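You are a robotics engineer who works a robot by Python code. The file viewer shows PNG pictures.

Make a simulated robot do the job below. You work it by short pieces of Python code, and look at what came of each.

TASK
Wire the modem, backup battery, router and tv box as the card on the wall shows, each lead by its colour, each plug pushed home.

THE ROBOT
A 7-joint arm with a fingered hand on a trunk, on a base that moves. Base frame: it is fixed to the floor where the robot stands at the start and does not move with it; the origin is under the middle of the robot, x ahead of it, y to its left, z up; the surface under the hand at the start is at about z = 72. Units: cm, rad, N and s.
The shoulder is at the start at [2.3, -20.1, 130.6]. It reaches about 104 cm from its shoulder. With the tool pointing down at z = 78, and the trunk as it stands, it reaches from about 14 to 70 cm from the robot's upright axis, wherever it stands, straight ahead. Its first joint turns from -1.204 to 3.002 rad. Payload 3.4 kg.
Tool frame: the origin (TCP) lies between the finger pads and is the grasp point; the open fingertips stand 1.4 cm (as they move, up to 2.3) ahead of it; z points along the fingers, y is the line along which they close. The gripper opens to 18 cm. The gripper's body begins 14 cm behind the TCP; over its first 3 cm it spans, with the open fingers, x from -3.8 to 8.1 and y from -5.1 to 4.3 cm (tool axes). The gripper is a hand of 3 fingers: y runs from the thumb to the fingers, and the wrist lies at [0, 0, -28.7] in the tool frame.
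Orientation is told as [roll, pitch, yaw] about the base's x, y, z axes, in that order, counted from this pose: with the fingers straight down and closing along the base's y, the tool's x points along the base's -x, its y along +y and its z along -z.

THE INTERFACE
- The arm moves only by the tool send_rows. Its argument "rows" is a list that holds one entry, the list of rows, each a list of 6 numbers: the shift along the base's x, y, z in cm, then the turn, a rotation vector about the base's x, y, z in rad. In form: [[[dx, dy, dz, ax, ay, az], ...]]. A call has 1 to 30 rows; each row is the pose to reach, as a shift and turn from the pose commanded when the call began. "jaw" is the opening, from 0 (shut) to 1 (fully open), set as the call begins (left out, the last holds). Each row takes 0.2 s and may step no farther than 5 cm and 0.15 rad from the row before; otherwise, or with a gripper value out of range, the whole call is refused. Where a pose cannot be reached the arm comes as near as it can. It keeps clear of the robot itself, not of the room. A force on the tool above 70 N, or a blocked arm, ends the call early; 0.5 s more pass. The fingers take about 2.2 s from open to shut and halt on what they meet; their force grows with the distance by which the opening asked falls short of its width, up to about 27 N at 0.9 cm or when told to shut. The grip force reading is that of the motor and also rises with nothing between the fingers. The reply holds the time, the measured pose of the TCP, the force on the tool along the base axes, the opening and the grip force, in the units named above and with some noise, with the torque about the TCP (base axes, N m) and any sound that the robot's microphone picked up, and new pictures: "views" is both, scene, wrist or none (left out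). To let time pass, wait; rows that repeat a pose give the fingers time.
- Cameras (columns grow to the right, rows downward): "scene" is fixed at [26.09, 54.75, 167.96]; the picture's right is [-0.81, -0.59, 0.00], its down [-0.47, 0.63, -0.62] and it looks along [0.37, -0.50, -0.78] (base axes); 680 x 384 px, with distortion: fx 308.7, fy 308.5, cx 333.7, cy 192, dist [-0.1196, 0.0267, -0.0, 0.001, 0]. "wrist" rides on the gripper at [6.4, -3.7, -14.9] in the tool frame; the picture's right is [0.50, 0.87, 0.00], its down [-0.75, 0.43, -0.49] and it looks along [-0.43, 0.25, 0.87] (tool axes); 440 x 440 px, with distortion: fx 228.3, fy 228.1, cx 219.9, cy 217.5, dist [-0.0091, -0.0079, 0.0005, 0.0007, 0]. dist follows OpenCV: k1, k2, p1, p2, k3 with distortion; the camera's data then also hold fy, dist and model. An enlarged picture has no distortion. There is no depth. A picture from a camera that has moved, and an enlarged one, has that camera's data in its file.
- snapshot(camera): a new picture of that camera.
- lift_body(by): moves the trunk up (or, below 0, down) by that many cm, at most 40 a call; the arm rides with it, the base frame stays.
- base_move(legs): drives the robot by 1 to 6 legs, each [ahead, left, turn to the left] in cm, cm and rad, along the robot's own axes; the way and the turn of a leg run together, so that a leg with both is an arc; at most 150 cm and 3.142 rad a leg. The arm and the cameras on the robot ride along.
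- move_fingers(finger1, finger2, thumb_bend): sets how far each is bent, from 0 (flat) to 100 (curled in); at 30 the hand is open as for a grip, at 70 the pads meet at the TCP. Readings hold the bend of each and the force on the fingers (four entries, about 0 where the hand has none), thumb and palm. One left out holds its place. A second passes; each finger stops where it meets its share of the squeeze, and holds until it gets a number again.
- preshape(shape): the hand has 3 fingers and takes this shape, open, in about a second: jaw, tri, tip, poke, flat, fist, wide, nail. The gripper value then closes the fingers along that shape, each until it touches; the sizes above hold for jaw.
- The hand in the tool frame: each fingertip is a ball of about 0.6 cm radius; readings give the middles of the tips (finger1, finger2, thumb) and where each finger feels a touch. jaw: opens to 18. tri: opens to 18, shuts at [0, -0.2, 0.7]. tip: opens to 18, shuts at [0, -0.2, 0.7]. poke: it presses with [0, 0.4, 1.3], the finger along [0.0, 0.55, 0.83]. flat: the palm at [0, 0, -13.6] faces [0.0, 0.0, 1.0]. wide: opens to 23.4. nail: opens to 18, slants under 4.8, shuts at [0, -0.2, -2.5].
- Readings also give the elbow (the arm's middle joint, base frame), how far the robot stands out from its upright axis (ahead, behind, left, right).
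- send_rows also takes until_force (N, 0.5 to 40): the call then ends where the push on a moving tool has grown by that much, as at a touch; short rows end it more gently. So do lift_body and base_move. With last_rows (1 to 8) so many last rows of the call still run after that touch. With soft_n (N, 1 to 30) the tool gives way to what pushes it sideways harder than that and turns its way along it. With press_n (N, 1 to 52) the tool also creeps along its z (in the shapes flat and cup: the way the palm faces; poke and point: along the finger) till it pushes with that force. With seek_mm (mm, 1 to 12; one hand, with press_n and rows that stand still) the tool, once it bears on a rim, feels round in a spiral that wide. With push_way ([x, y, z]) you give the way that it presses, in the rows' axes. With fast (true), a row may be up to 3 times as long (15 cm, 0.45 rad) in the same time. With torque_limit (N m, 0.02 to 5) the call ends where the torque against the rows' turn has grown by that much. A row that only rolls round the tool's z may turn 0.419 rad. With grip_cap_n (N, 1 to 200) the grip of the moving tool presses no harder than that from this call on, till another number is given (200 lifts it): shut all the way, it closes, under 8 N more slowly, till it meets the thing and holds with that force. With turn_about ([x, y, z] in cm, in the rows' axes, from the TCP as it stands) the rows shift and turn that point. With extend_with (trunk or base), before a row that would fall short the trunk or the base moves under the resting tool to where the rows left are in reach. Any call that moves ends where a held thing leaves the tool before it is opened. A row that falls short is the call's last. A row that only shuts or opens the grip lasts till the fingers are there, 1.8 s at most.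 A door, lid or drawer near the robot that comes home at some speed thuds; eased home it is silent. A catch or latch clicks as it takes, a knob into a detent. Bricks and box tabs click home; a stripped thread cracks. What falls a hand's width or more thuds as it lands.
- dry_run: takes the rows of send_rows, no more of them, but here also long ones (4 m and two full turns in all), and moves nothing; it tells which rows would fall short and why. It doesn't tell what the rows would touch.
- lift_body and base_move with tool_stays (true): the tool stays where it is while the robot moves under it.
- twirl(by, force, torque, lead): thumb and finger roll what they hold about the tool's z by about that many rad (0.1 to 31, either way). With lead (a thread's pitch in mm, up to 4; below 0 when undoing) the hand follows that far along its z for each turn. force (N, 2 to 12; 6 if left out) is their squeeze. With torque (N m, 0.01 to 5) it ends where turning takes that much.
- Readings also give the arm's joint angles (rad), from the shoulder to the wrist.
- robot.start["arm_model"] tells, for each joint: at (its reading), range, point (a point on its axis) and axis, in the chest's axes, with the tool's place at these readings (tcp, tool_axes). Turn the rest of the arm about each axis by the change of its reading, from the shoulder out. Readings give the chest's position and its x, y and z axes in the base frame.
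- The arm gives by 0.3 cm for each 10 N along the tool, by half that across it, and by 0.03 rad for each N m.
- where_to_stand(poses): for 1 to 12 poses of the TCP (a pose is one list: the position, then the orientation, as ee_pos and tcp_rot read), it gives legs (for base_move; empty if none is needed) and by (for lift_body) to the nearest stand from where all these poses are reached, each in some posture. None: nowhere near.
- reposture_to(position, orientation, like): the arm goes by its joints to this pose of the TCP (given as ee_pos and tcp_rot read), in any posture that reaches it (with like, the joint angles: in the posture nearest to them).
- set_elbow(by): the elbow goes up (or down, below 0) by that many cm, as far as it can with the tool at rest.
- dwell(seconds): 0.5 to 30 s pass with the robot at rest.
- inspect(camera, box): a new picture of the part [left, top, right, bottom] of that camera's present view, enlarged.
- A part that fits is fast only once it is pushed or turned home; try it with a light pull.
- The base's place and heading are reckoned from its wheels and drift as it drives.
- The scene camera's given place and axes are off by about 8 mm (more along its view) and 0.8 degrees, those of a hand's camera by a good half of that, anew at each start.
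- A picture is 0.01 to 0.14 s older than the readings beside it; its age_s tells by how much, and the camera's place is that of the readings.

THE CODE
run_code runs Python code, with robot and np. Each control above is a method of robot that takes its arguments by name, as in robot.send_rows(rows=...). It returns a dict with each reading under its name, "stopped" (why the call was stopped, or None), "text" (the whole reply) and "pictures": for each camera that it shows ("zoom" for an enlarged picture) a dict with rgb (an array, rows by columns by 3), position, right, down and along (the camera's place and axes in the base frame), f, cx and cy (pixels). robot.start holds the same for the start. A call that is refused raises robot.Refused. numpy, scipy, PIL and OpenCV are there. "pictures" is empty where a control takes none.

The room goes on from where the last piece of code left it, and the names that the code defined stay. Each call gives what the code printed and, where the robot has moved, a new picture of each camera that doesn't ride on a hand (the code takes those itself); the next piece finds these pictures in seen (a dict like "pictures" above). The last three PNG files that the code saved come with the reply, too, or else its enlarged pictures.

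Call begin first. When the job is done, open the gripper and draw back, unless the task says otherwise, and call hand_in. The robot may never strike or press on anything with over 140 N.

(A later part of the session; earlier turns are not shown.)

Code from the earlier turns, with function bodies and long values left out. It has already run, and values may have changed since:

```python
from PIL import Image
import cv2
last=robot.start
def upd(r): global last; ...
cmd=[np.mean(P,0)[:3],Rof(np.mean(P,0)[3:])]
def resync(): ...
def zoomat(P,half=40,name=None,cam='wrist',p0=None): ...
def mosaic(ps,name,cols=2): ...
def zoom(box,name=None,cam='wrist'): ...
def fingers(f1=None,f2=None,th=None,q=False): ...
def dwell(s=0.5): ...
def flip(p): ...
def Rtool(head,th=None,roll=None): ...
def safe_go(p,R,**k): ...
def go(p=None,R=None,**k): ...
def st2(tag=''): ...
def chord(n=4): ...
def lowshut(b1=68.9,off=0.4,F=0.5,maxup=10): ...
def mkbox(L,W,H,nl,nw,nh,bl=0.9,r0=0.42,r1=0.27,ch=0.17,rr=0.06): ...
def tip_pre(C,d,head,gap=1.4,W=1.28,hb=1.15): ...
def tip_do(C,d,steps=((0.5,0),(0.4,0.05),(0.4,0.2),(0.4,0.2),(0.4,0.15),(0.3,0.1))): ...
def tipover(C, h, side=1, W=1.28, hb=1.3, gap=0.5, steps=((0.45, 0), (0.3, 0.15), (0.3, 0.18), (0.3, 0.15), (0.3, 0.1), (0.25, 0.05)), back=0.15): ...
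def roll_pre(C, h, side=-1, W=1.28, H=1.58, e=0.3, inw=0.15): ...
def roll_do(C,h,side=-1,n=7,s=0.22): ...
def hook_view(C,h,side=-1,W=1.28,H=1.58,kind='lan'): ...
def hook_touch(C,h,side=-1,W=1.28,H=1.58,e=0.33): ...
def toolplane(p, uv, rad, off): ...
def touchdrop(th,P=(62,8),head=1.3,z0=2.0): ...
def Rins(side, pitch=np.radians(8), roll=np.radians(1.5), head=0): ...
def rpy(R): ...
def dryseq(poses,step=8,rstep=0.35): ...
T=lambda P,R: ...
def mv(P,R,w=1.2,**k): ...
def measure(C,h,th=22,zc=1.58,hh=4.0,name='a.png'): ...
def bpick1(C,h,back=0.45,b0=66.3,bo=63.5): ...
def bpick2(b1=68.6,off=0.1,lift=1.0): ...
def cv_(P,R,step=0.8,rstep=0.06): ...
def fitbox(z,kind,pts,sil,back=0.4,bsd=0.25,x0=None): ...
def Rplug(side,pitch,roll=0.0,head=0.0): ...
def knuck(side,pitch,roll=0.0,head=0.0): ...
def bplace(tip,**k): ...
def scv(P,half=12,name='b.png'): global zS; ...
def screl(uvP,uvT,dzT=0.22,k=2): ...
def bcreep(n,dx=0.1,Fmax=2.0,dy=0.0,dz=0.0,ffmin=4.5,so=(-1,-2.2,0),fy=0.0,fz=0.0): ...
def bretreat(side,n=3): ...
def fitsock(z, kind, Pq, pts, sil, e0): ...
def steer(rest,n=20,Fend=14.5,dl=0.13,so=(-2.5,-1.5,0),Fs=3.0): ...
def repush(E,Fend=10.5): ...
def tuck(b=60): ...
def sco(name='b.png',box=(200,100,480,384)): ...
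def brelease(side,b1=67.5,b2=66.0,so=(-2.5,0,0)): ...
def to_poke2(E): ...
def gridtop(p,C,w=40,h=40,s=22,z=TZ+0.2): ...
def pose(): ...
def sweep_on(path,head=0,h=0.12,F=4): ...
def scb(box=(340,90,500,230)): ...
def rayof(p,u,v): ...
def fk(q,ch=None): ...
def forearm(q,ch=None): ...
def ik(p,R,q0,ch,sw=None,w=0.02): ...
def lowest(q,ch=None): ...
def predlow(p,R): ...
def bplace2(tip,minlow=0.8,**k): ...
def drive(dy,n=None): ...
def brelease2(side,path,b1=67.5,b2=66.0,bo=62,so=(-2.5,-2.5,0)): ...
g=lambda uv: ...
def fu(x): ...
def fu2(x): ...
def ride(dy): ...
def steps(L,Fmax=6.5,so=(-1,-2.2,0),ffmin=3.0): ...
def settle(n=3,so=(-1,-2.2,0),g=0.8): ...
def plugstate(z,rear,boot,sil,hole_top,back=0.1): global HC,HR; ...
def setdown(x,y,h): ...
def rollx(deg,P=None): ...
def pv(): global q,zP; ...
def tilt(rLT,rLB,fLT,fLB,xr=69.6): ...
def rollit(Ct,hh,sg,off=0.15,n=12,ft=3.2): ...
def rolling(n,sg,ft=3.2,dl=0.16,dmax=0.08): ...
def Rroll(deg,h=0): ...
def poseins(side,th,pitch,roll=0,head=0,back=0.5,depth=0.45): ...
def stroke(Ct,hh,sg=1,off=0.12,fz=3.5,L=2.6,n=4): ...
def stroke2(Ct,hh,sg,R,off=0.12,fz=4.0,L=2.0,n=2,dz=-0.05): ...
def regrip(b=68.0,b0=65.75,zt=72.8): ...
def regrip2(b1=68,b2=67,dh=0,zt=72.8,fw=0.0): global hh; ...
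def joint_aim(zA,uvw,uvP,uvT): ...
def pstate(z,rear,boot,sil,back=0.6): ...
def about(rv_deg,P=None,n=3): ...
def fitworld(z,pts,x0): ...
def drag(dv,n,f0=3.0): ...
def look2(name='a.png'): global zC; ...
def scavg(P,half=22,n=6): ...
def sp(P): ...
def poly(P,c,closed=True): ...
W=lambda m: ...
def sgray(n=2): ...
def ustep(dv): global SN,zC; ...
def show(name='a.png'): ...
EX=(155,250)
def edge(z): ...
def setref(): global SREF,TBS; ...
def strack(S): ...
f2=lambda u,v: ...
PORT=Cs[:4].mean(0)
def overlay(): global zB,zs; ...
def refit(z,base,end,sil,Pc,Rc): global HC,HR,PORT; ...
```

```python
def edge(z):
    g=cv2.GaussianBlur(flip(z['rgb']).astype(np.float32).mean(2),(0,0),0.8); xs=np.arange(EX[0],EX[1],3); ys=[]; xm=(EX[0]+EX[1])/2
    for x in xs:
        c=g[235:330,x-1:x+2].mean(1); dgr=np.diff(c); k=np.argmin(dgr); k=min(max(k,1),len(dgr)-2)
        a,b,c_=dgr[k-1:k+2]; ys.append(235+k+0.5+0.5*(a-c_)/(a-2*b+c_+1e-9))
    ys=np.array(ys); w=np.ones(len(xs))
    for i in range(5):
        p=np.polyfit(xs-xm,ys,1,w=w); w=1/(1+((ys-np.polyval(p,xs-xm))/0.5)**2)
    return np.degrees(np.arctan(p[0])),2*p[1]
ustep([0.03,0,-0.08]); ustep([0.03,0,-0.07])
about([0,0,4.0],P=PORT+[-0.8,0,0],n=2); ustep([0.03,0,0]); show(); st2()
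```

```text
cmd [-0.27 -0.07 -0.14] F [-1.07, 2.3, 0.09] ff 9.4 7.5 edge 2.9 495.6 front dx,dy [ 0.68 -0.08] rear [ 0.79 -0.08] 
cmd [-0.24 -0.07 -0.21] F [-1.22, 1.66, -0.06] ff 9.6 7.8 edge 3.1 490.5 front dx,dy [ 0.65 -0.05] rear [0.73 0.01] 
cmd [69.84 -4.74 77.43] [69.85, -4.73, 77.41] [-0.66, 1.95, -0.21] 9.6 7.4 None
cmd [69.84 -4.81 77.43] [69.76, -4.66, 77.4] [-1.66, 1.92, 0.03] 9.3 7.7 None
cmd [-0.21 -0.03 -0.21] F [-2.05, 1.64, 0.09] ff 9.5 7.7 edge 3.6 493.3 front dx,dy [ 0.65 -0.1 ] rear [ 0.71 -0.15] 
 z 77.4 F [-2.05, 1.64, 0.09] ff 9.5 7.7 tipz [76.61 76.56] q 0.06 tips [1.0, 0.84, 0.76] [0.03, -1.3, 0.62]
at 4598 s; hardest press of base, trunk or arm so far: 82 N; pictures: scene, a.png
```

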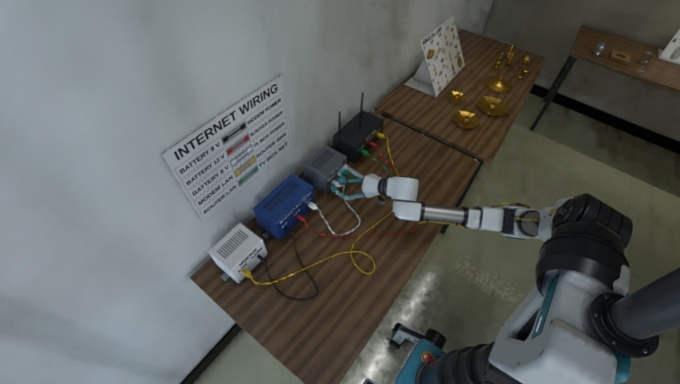

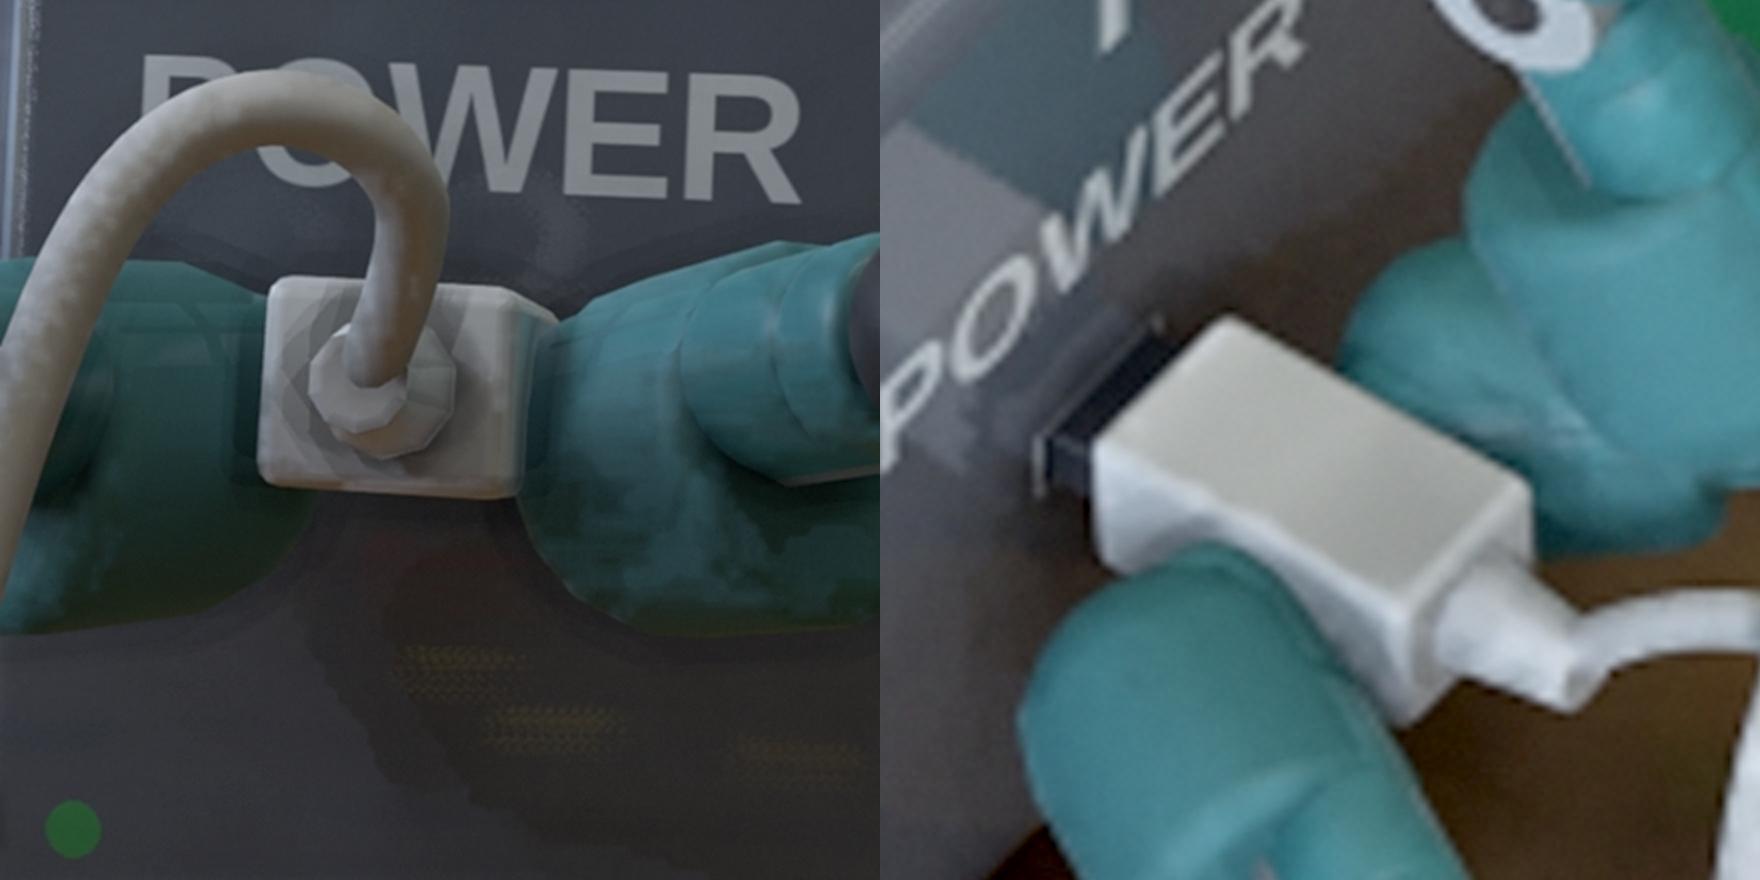

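```python
ustep([0.1,0.02,-0.05]); ustep([0.1,0.02,-0.04])
for i in range(10):
    f=ustep([0.1,0,0]); ff=last['finger forces']
    if last['mean force'][0]<-12.5 or f<6 or max(ff)>11.7: break
if f<6: fingers(64.5,None,64.6); dwell()
show(); st2(); print(last.get('touch'))
```

```text
cmd [-0.11 -0.01 -0.26] F [-3.48, 1.96, 0.06] ff 9.8 8.0 edge 3.7 492.5 front dx,dy [ 0.65 -0.1 ] rear [ 0.69 -0.13] 
cmd [-0.01  0.01 -0.3 ] F [-4.56, 1.28, 0.02] ff 9.7 8.2 edge 4.2 499.6 front dx,dy [ 0.62 -0.07] rear [ 0.64 -0.03] 
cmd [ 0.09  0.01 -0.3 ] F [-6.72, 1.88, -0.07] ff 9.9 8.1 edge 4.1 501.2 front dx,dy [ 0.62 -0.07] rear [ 0.64 -0.05] 
cmd [ 0.19  0.01 -0.3 ] F [-7.71, 1.59, 0.29] ff 9.8 8.4 edge 3.8 503.4 front dx,dy [ 0.65 -0.06] rear [ 0.65 -0.02] 
cmd [ 0.29  0.01 -0.3 ] F [-8.47, 1.52, 0.15] ff 9.8 8.7 edge 3.7 505.5 front dx,dy [ 0.65 -0.05] rear [ 0.66 -0.01] 
cmd [ 0.39  0.01 -0.3 ] F [-8.75, 1.5, 0.01] ff 9.8 8.6 edge 3.6 508.3 front dx,dy [ 0.66 -0.06] rear [ 0.66 -0.  ] 
cmd [ 0.49  0.01 -0.3 ] F [-10.81, 0.72, 0.12] ff 9.8 8.8 edge 3.5 512.4 front dx,dy [ 0.71 -0.06] rear [ 0.72 -0.03] 
cmd [ 0.59  0.01 -0.3 ] F [-10.64, 0.57, -0.08] ff 9.7 9.1 edge 3.7 513.6 front dx,dy [ 0.73 -0.06] rear [ 0.73 -0.01] 
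cmd [ 0.69  0.01 -0.3 ] F [-8.11, 0.69, -0.43] ff 9.5 8.8 edge 4.2 501.2 front dx,dy [ 1.04 -0.09] rear [ 1.1  -0.16] snap
cmd [ 0.79  0.01 -0.3 ] F [-8.32, 0.81, 0.02] ff 9.6 8.6 edge 4.1 501.5 front dx,dy [ 1.1  -0.08] rear [ 1.16 -0.16] 
cmd [ 0.89  0.01 -0.3 ] F [-9.41, 0.9, -0.03] ff 9.7 8.8 edge 3.7 507.1 front dx,dy [ 1.12 -0.07] rear [ 1.18 -0.09] 
cmd [ 0.99  0.01 -0.3 ] F [-11.54, 0.69, 0.26] ff 9.9 8.9 edge 3.6 508.1 front dx,dy [ 1.12 -0.07] rear [ 1.16 -0.06] 
 z 77.21 F [-11.54, 0.69, 0.26] ff 9.9 8.9 tipz [76.44 76.37] q -0.06 tips [0.87, 0.8, 0.89] [0.03, -1.3, 0.62]
[[0.81, 0.52, 0.7], None, [0.17, -0.91, 0.6]]
at 4612 s; hardest press of base, trunk or arm so far: 82 N; pictures: scene, a.png
```

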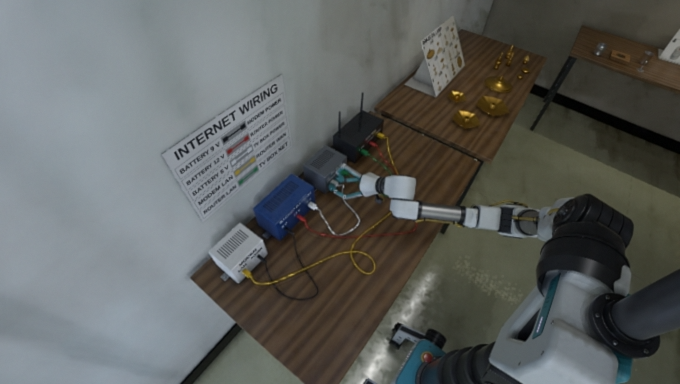

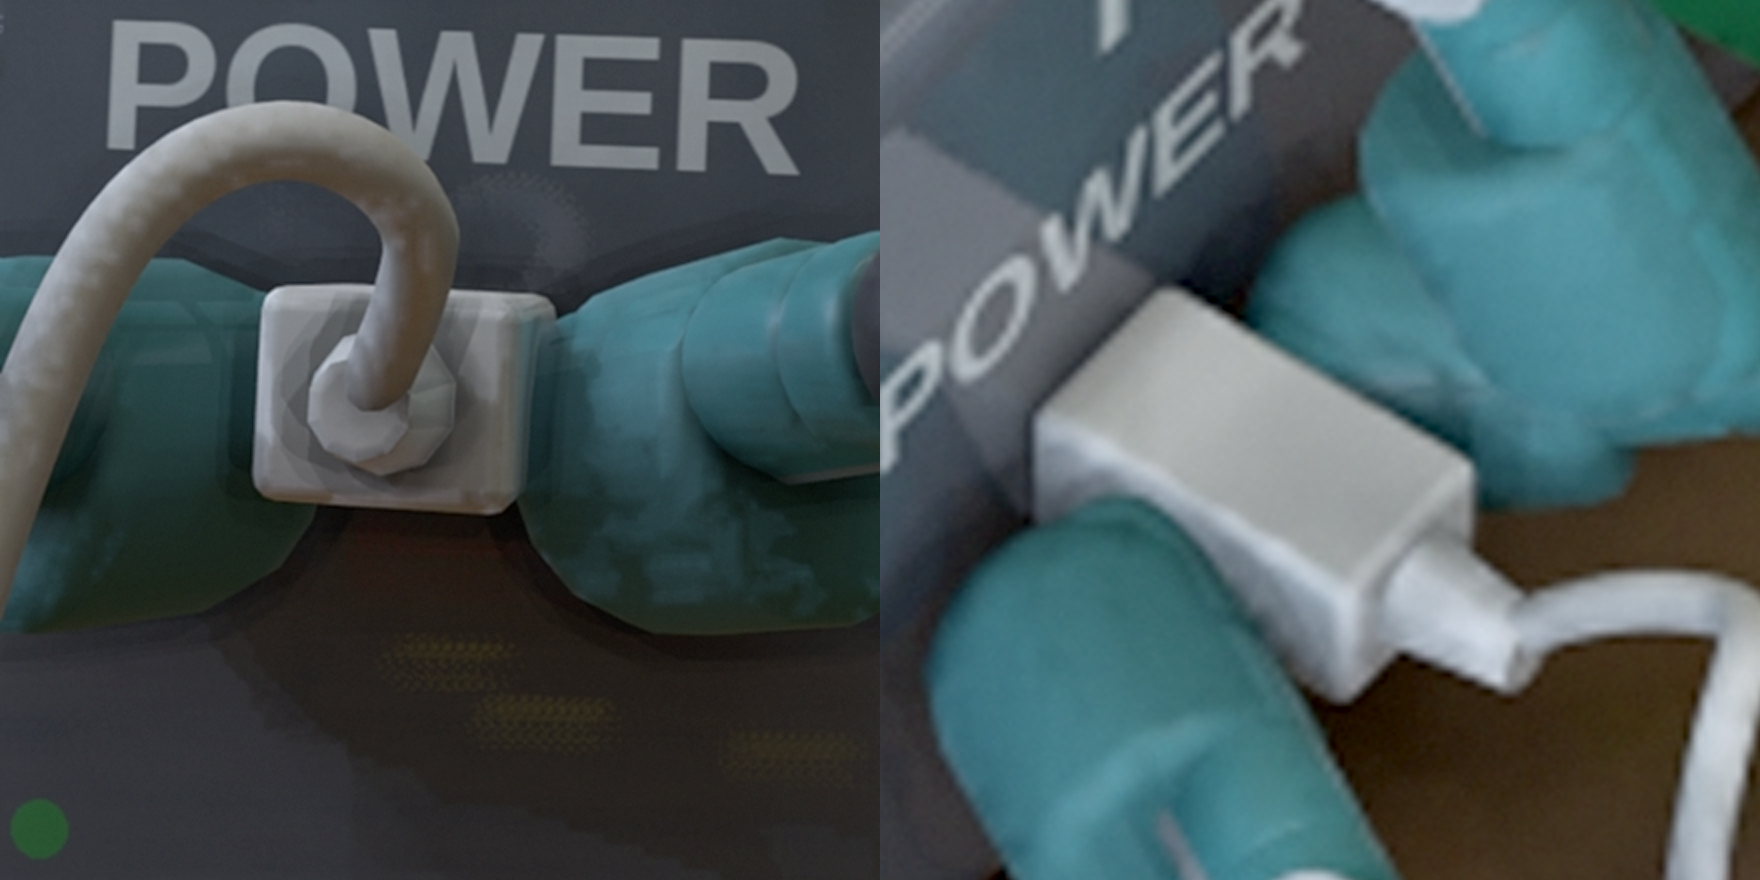

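```python
ustep([-0.25,0,0.03]); 
for i in range(6):
    ustep([-0.08,0,0])
    if last['mean force'][0]>1.2: break
ustep([0.08,0,0])
fingers(63,None,63.05); dwell(); resync()
for dv in ([-0.2,0,1.0],[-0.4,0,1.5],[-1.0,0,2.5],[-3,0,4]):
    r=go(cmd[0]+dv,step=0.5,quiet=True,until_force=3); dwell(); print(r['stopped'],last['mean force'],last['finger forces'])
    if r['stopped']: break
SN=sgray(3); print(strack(SN)); zC=zoomat(PORT+[-2,0,0],50); show()
```

```text
cmd [ 0.74  0.01 -0.27] F [-6.53, 1.06, 0.2] ff 9.7 8.3 edge 3.7 509.0 front dx,dy [ 1.12 -0.08] rear [ 1.16 -0.07] 
cmd [ 0.66  0.01 -0.27] F [-5.89, 1.63, 0.17] ff 9.8 8.3 edge 3.7 508.4 front dx,dy [ 1.12 -0.08] rear [ 1.17 -0.08] 
cmd [ 0.58  0.01 -0.27] F [-3.78, 0.75, -0.1] ff 9.1 8.5 edge 3.9 508.7 front dx,dy [ 1.13 -0.07] rear [ 1.19 -0.09] 
cmd [ 0.5   0.01 -0.27] F [-1.98, 0.73, -0.05] ff 9.0 8.0 edge 3.9 508.9 front dx,dy [ 1.14 -0.08] rear [ 1.19 -0.1 ] 
cmd [ 0.42  0.01 -0.27] F [-0.3, -0.84, 0.01] ff 8.0 9.1 edge 4.5 507.0 front dx,dy [ 1.14 -0.08] rear [ 1.2 -0.1] 
cmd [ 0.34  0.01 -0.27] F [1.88, -0.98, -0.21] ff 8.1 8.9 edge 5.0 505.4 front dx,dy [ 1.13 -0.07] rear [ 1.2 -0.1] 
cmd [ 0.42  0.01 -0.27] F [1.19, -1.48, 0.38] ff 7.8 9.3 edge 5.2 505.2 front dx,dy [ 1.13 -0.07] rear [ 1.2  -0.09] 
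tips [[1.99, 1.19, 0.71], [-1.39, 0.73, -4.56], [0.04, -2.31, 0.71]] bend [63.0, 74.0, 63.0] ff [0.0, 0.0, 0.1, 0.0, 0.1, 0.1] F [-0.4, 0.1, -0.9] None
None [0.36, 0.05, -0.28] [0.1, 0.0, 0.1, 0.0, 0.0, 0.1]
None [0.45, -0.05, -0.3] [0.0, 0.0, 0.1, 0.0, 0.0, 0.0]
None [-0.18, 0.18, -0.19] [0.0, 0.0, 0.1, 0.0, 0.1, 0.1]
None [-0.16, 0.15, 0.19] [0.0, 0.1, 0.0, 0.0, 0.1, 0.1]
[[ 1.11 -0.07]
 [ 1.18 -0.08]]
at 4631 s; hardest press of base, trunk or arm so far: 82 N; pictures: scene, a.png
```

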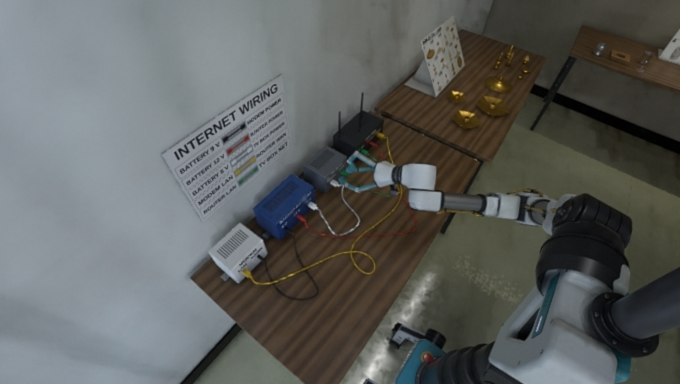

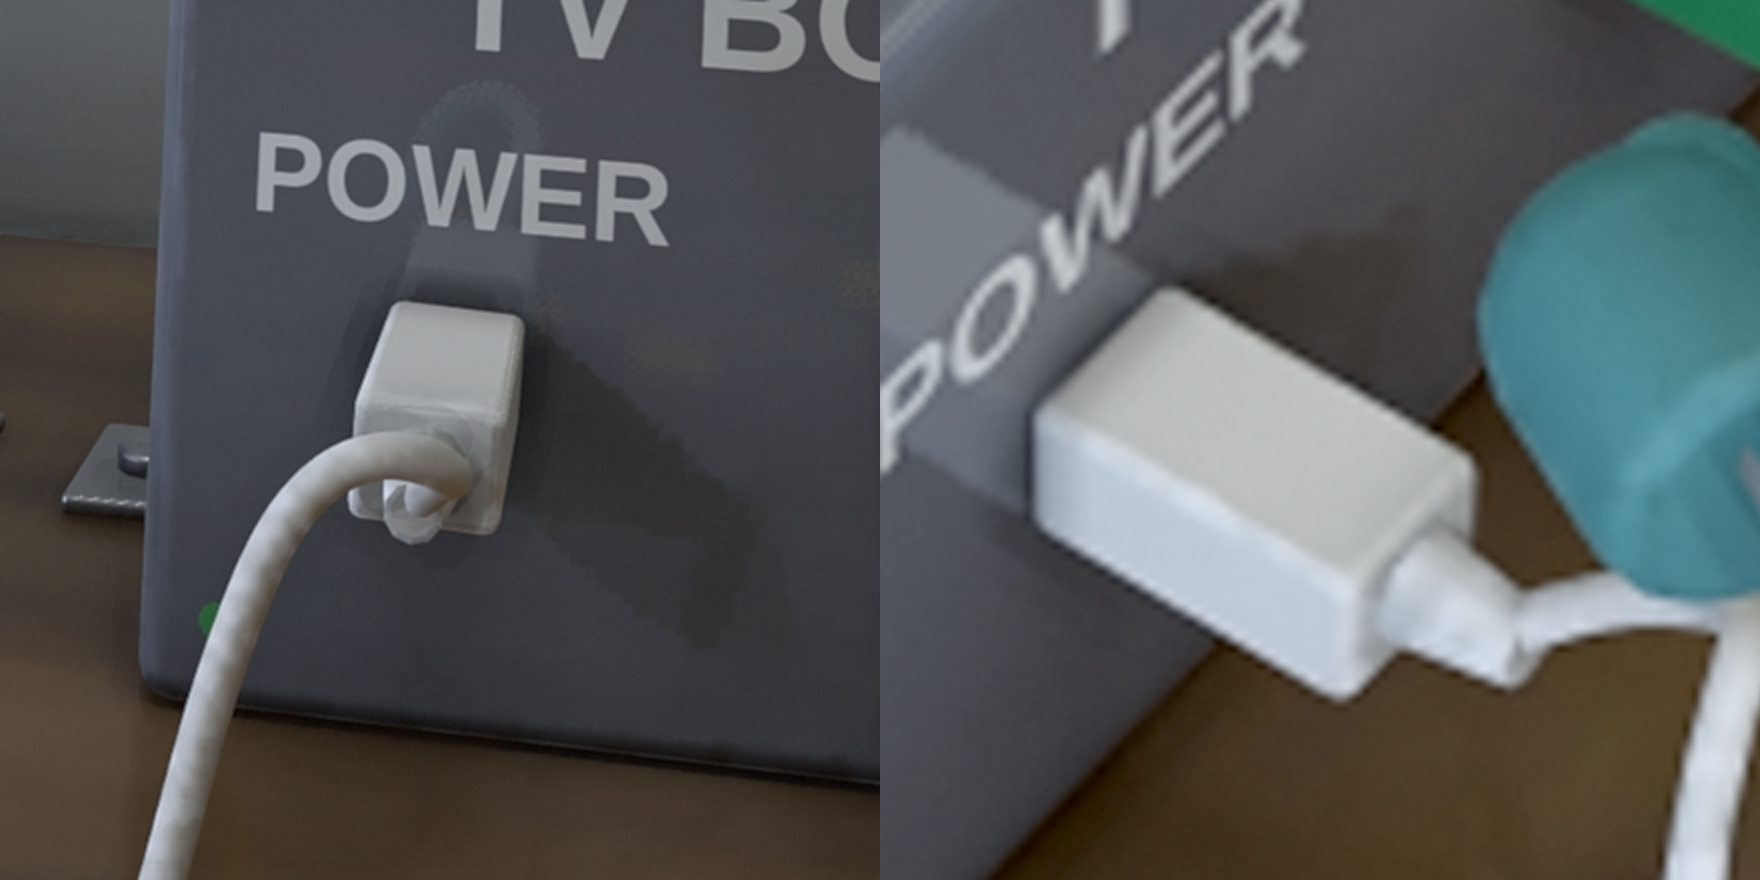

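```python
r=safe_go(cmd[0]+[-6,0,8],cmd[1],step=1.5,quiet=True,until_force=5)
r=safe_go(np.array([48,-10,104.]),Rtool(0,np.radians(40)),step=2.5,rstep=0.08,quiet=True); dwell(); resync()
upd(robot.preshape(shape='jaw')); dwell(1.5); upd(robot.send_rows(rows=[[[0,0,0,0,0,0]]*3],jaw=1.0)); dwell(1); resync()
print(last['ee_pos'],last['gripper_width'],last['shape'],last['mean force'],lowest(last['joint angles']))
ports=[('LAN',41.4),('POWER',34.7),('9V',21.45),('12V',15),('5V',8.5),('TVP',-4.7),('NET',-11.4),('rLAN',-25.6),('rPOW',-32.2),('WAN',-38.6)]
ims=[cv2.resize(scv(np.array([71.6,y-2.0,76.8]),10,None),(400,400),interpolation=cv2.INTER_AREA) for n,y in ports]
mosaic(ims,'a.png',5)
z=zoom([150,65,320,230],cam='scene'); Image.fromarray(cv2.resize(z['rgb'],None,fx=2,fy=2,interpolation=cv2.INTER_CUBIC)).save('b.png')
z=zoom([190,100,470,320],cam='scene'); Image.fromarray(cv2.resize(z['rgb'],None,fx=2.4,fy=2.4,interpolation=cv2.INTER_CUBIC)).save('c.png')
```

```text
[48.04, -10.1, 103.9] 17.99 jaw [0.17, 0.16, 0.32] 46.2
at 4643 s; hardest press of base, trunk or arm so far: 82 N; pictures: scene, a.png, b.png, c.png
```

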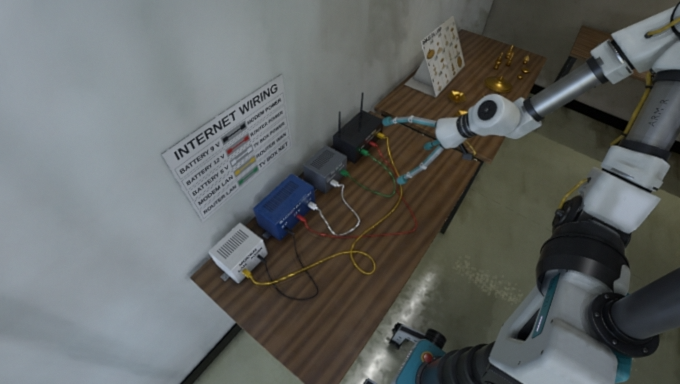

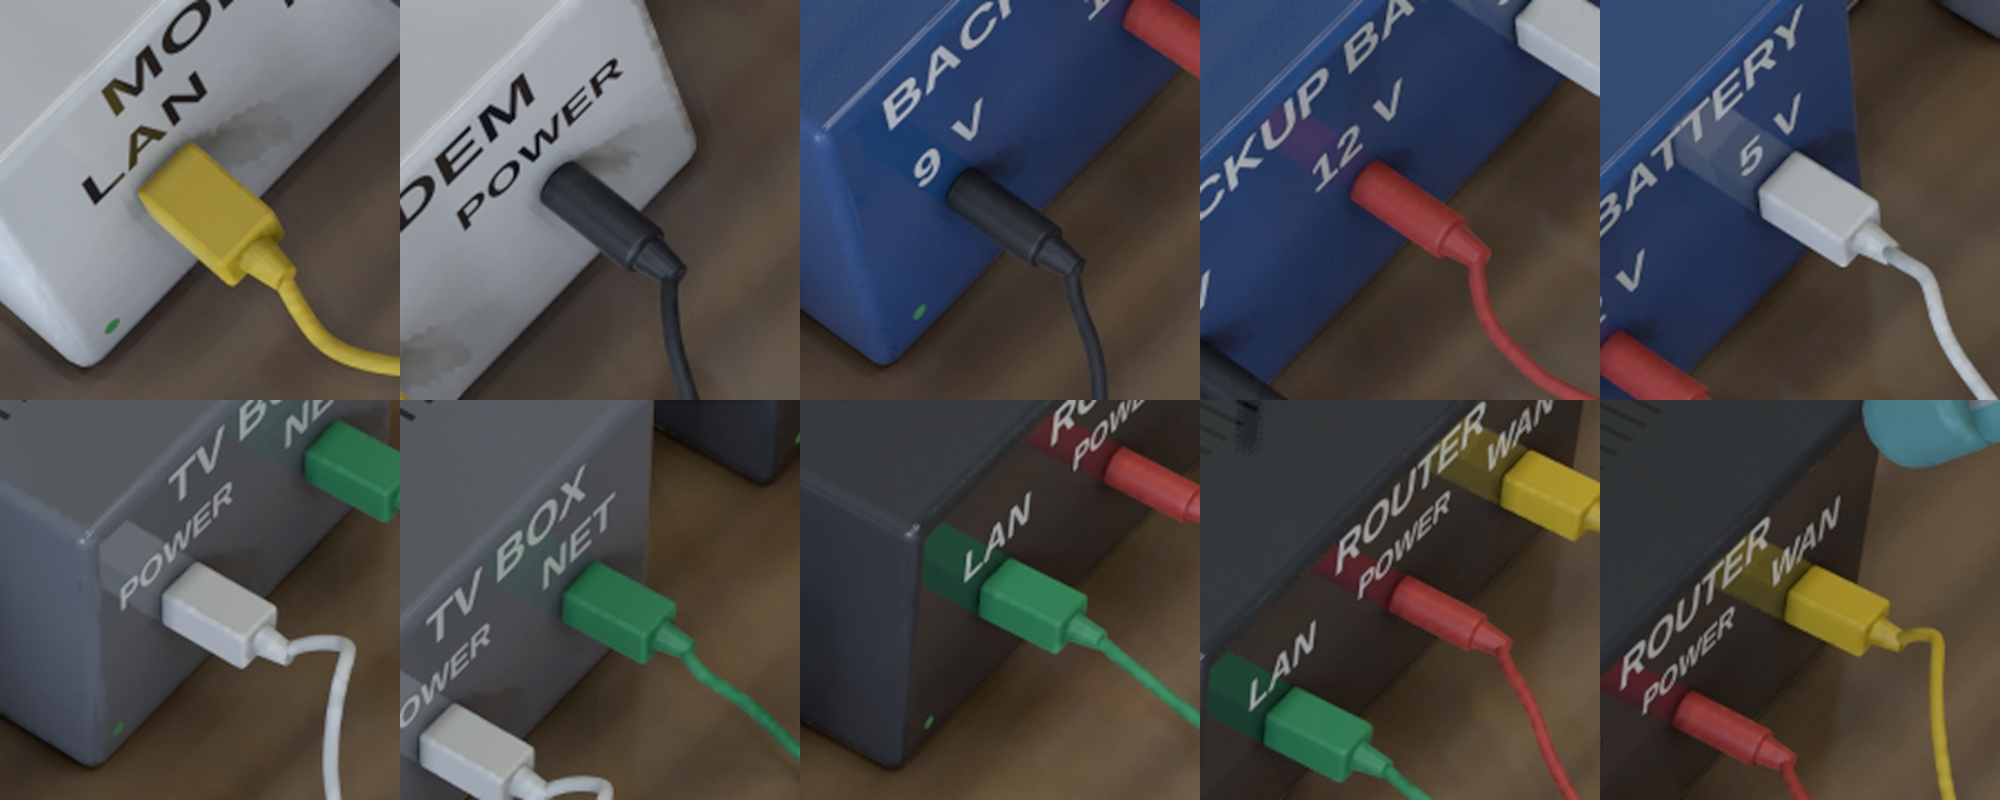

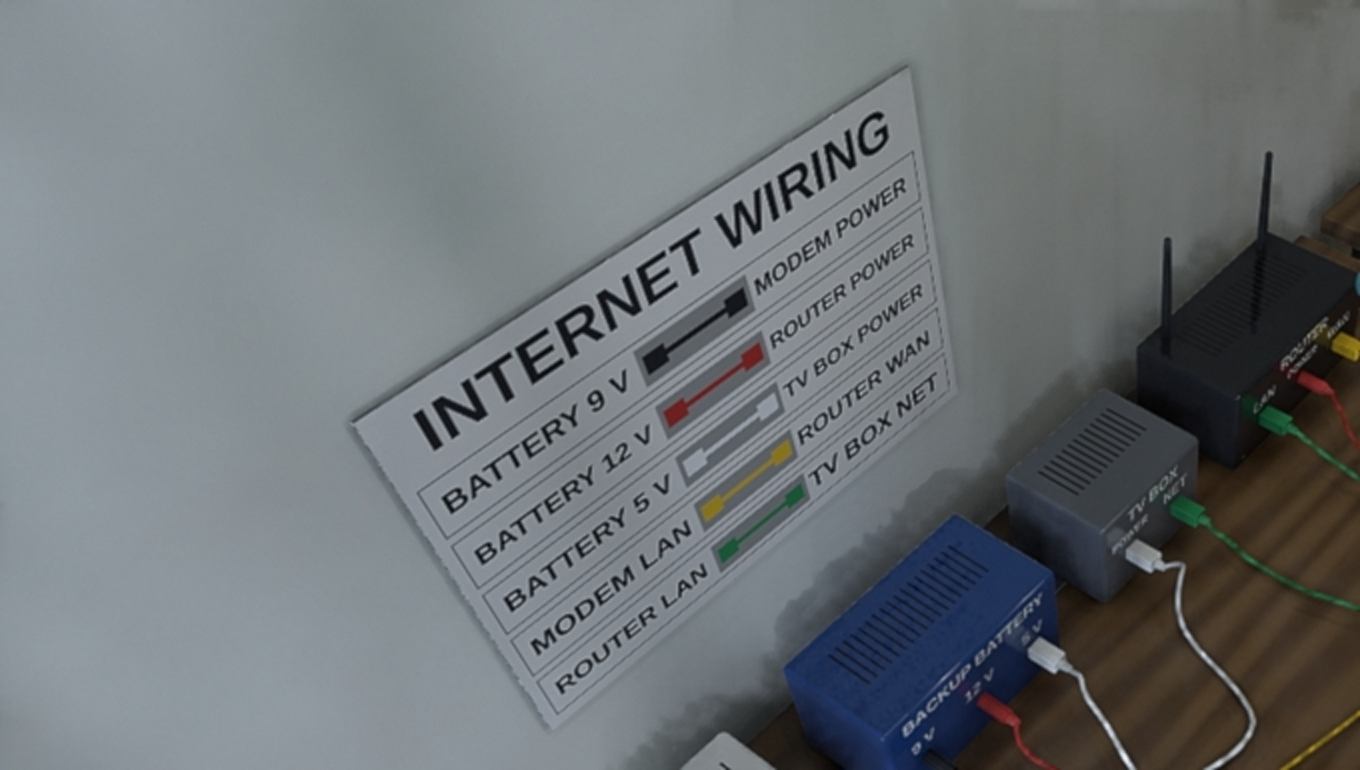

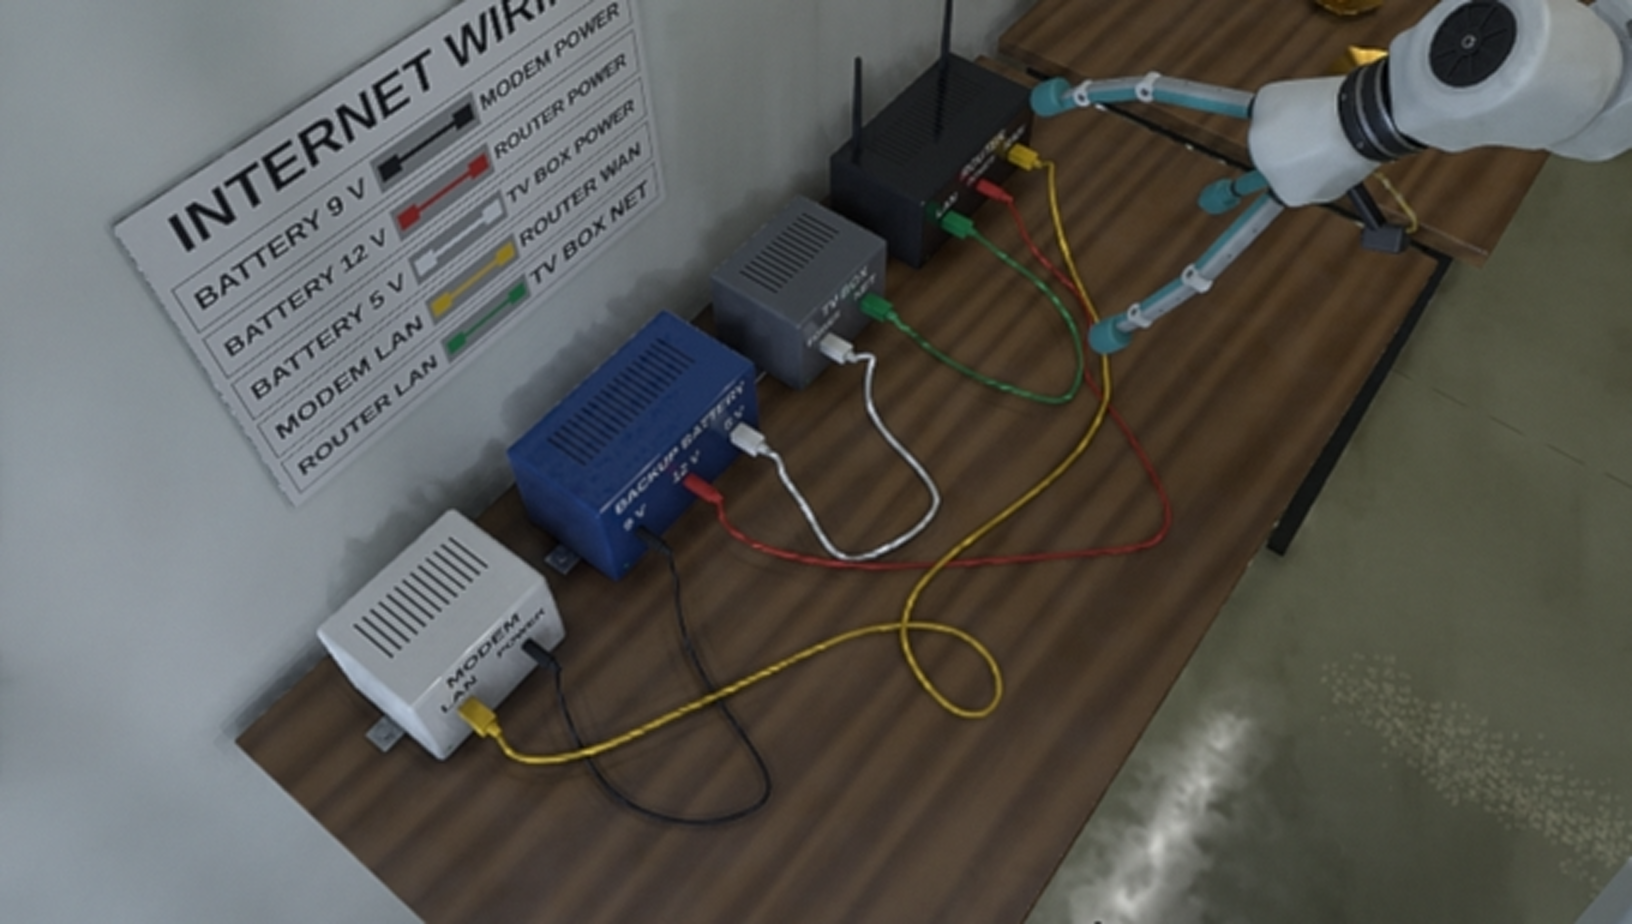

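Request:
hand_in()

```text
Handed in.
```

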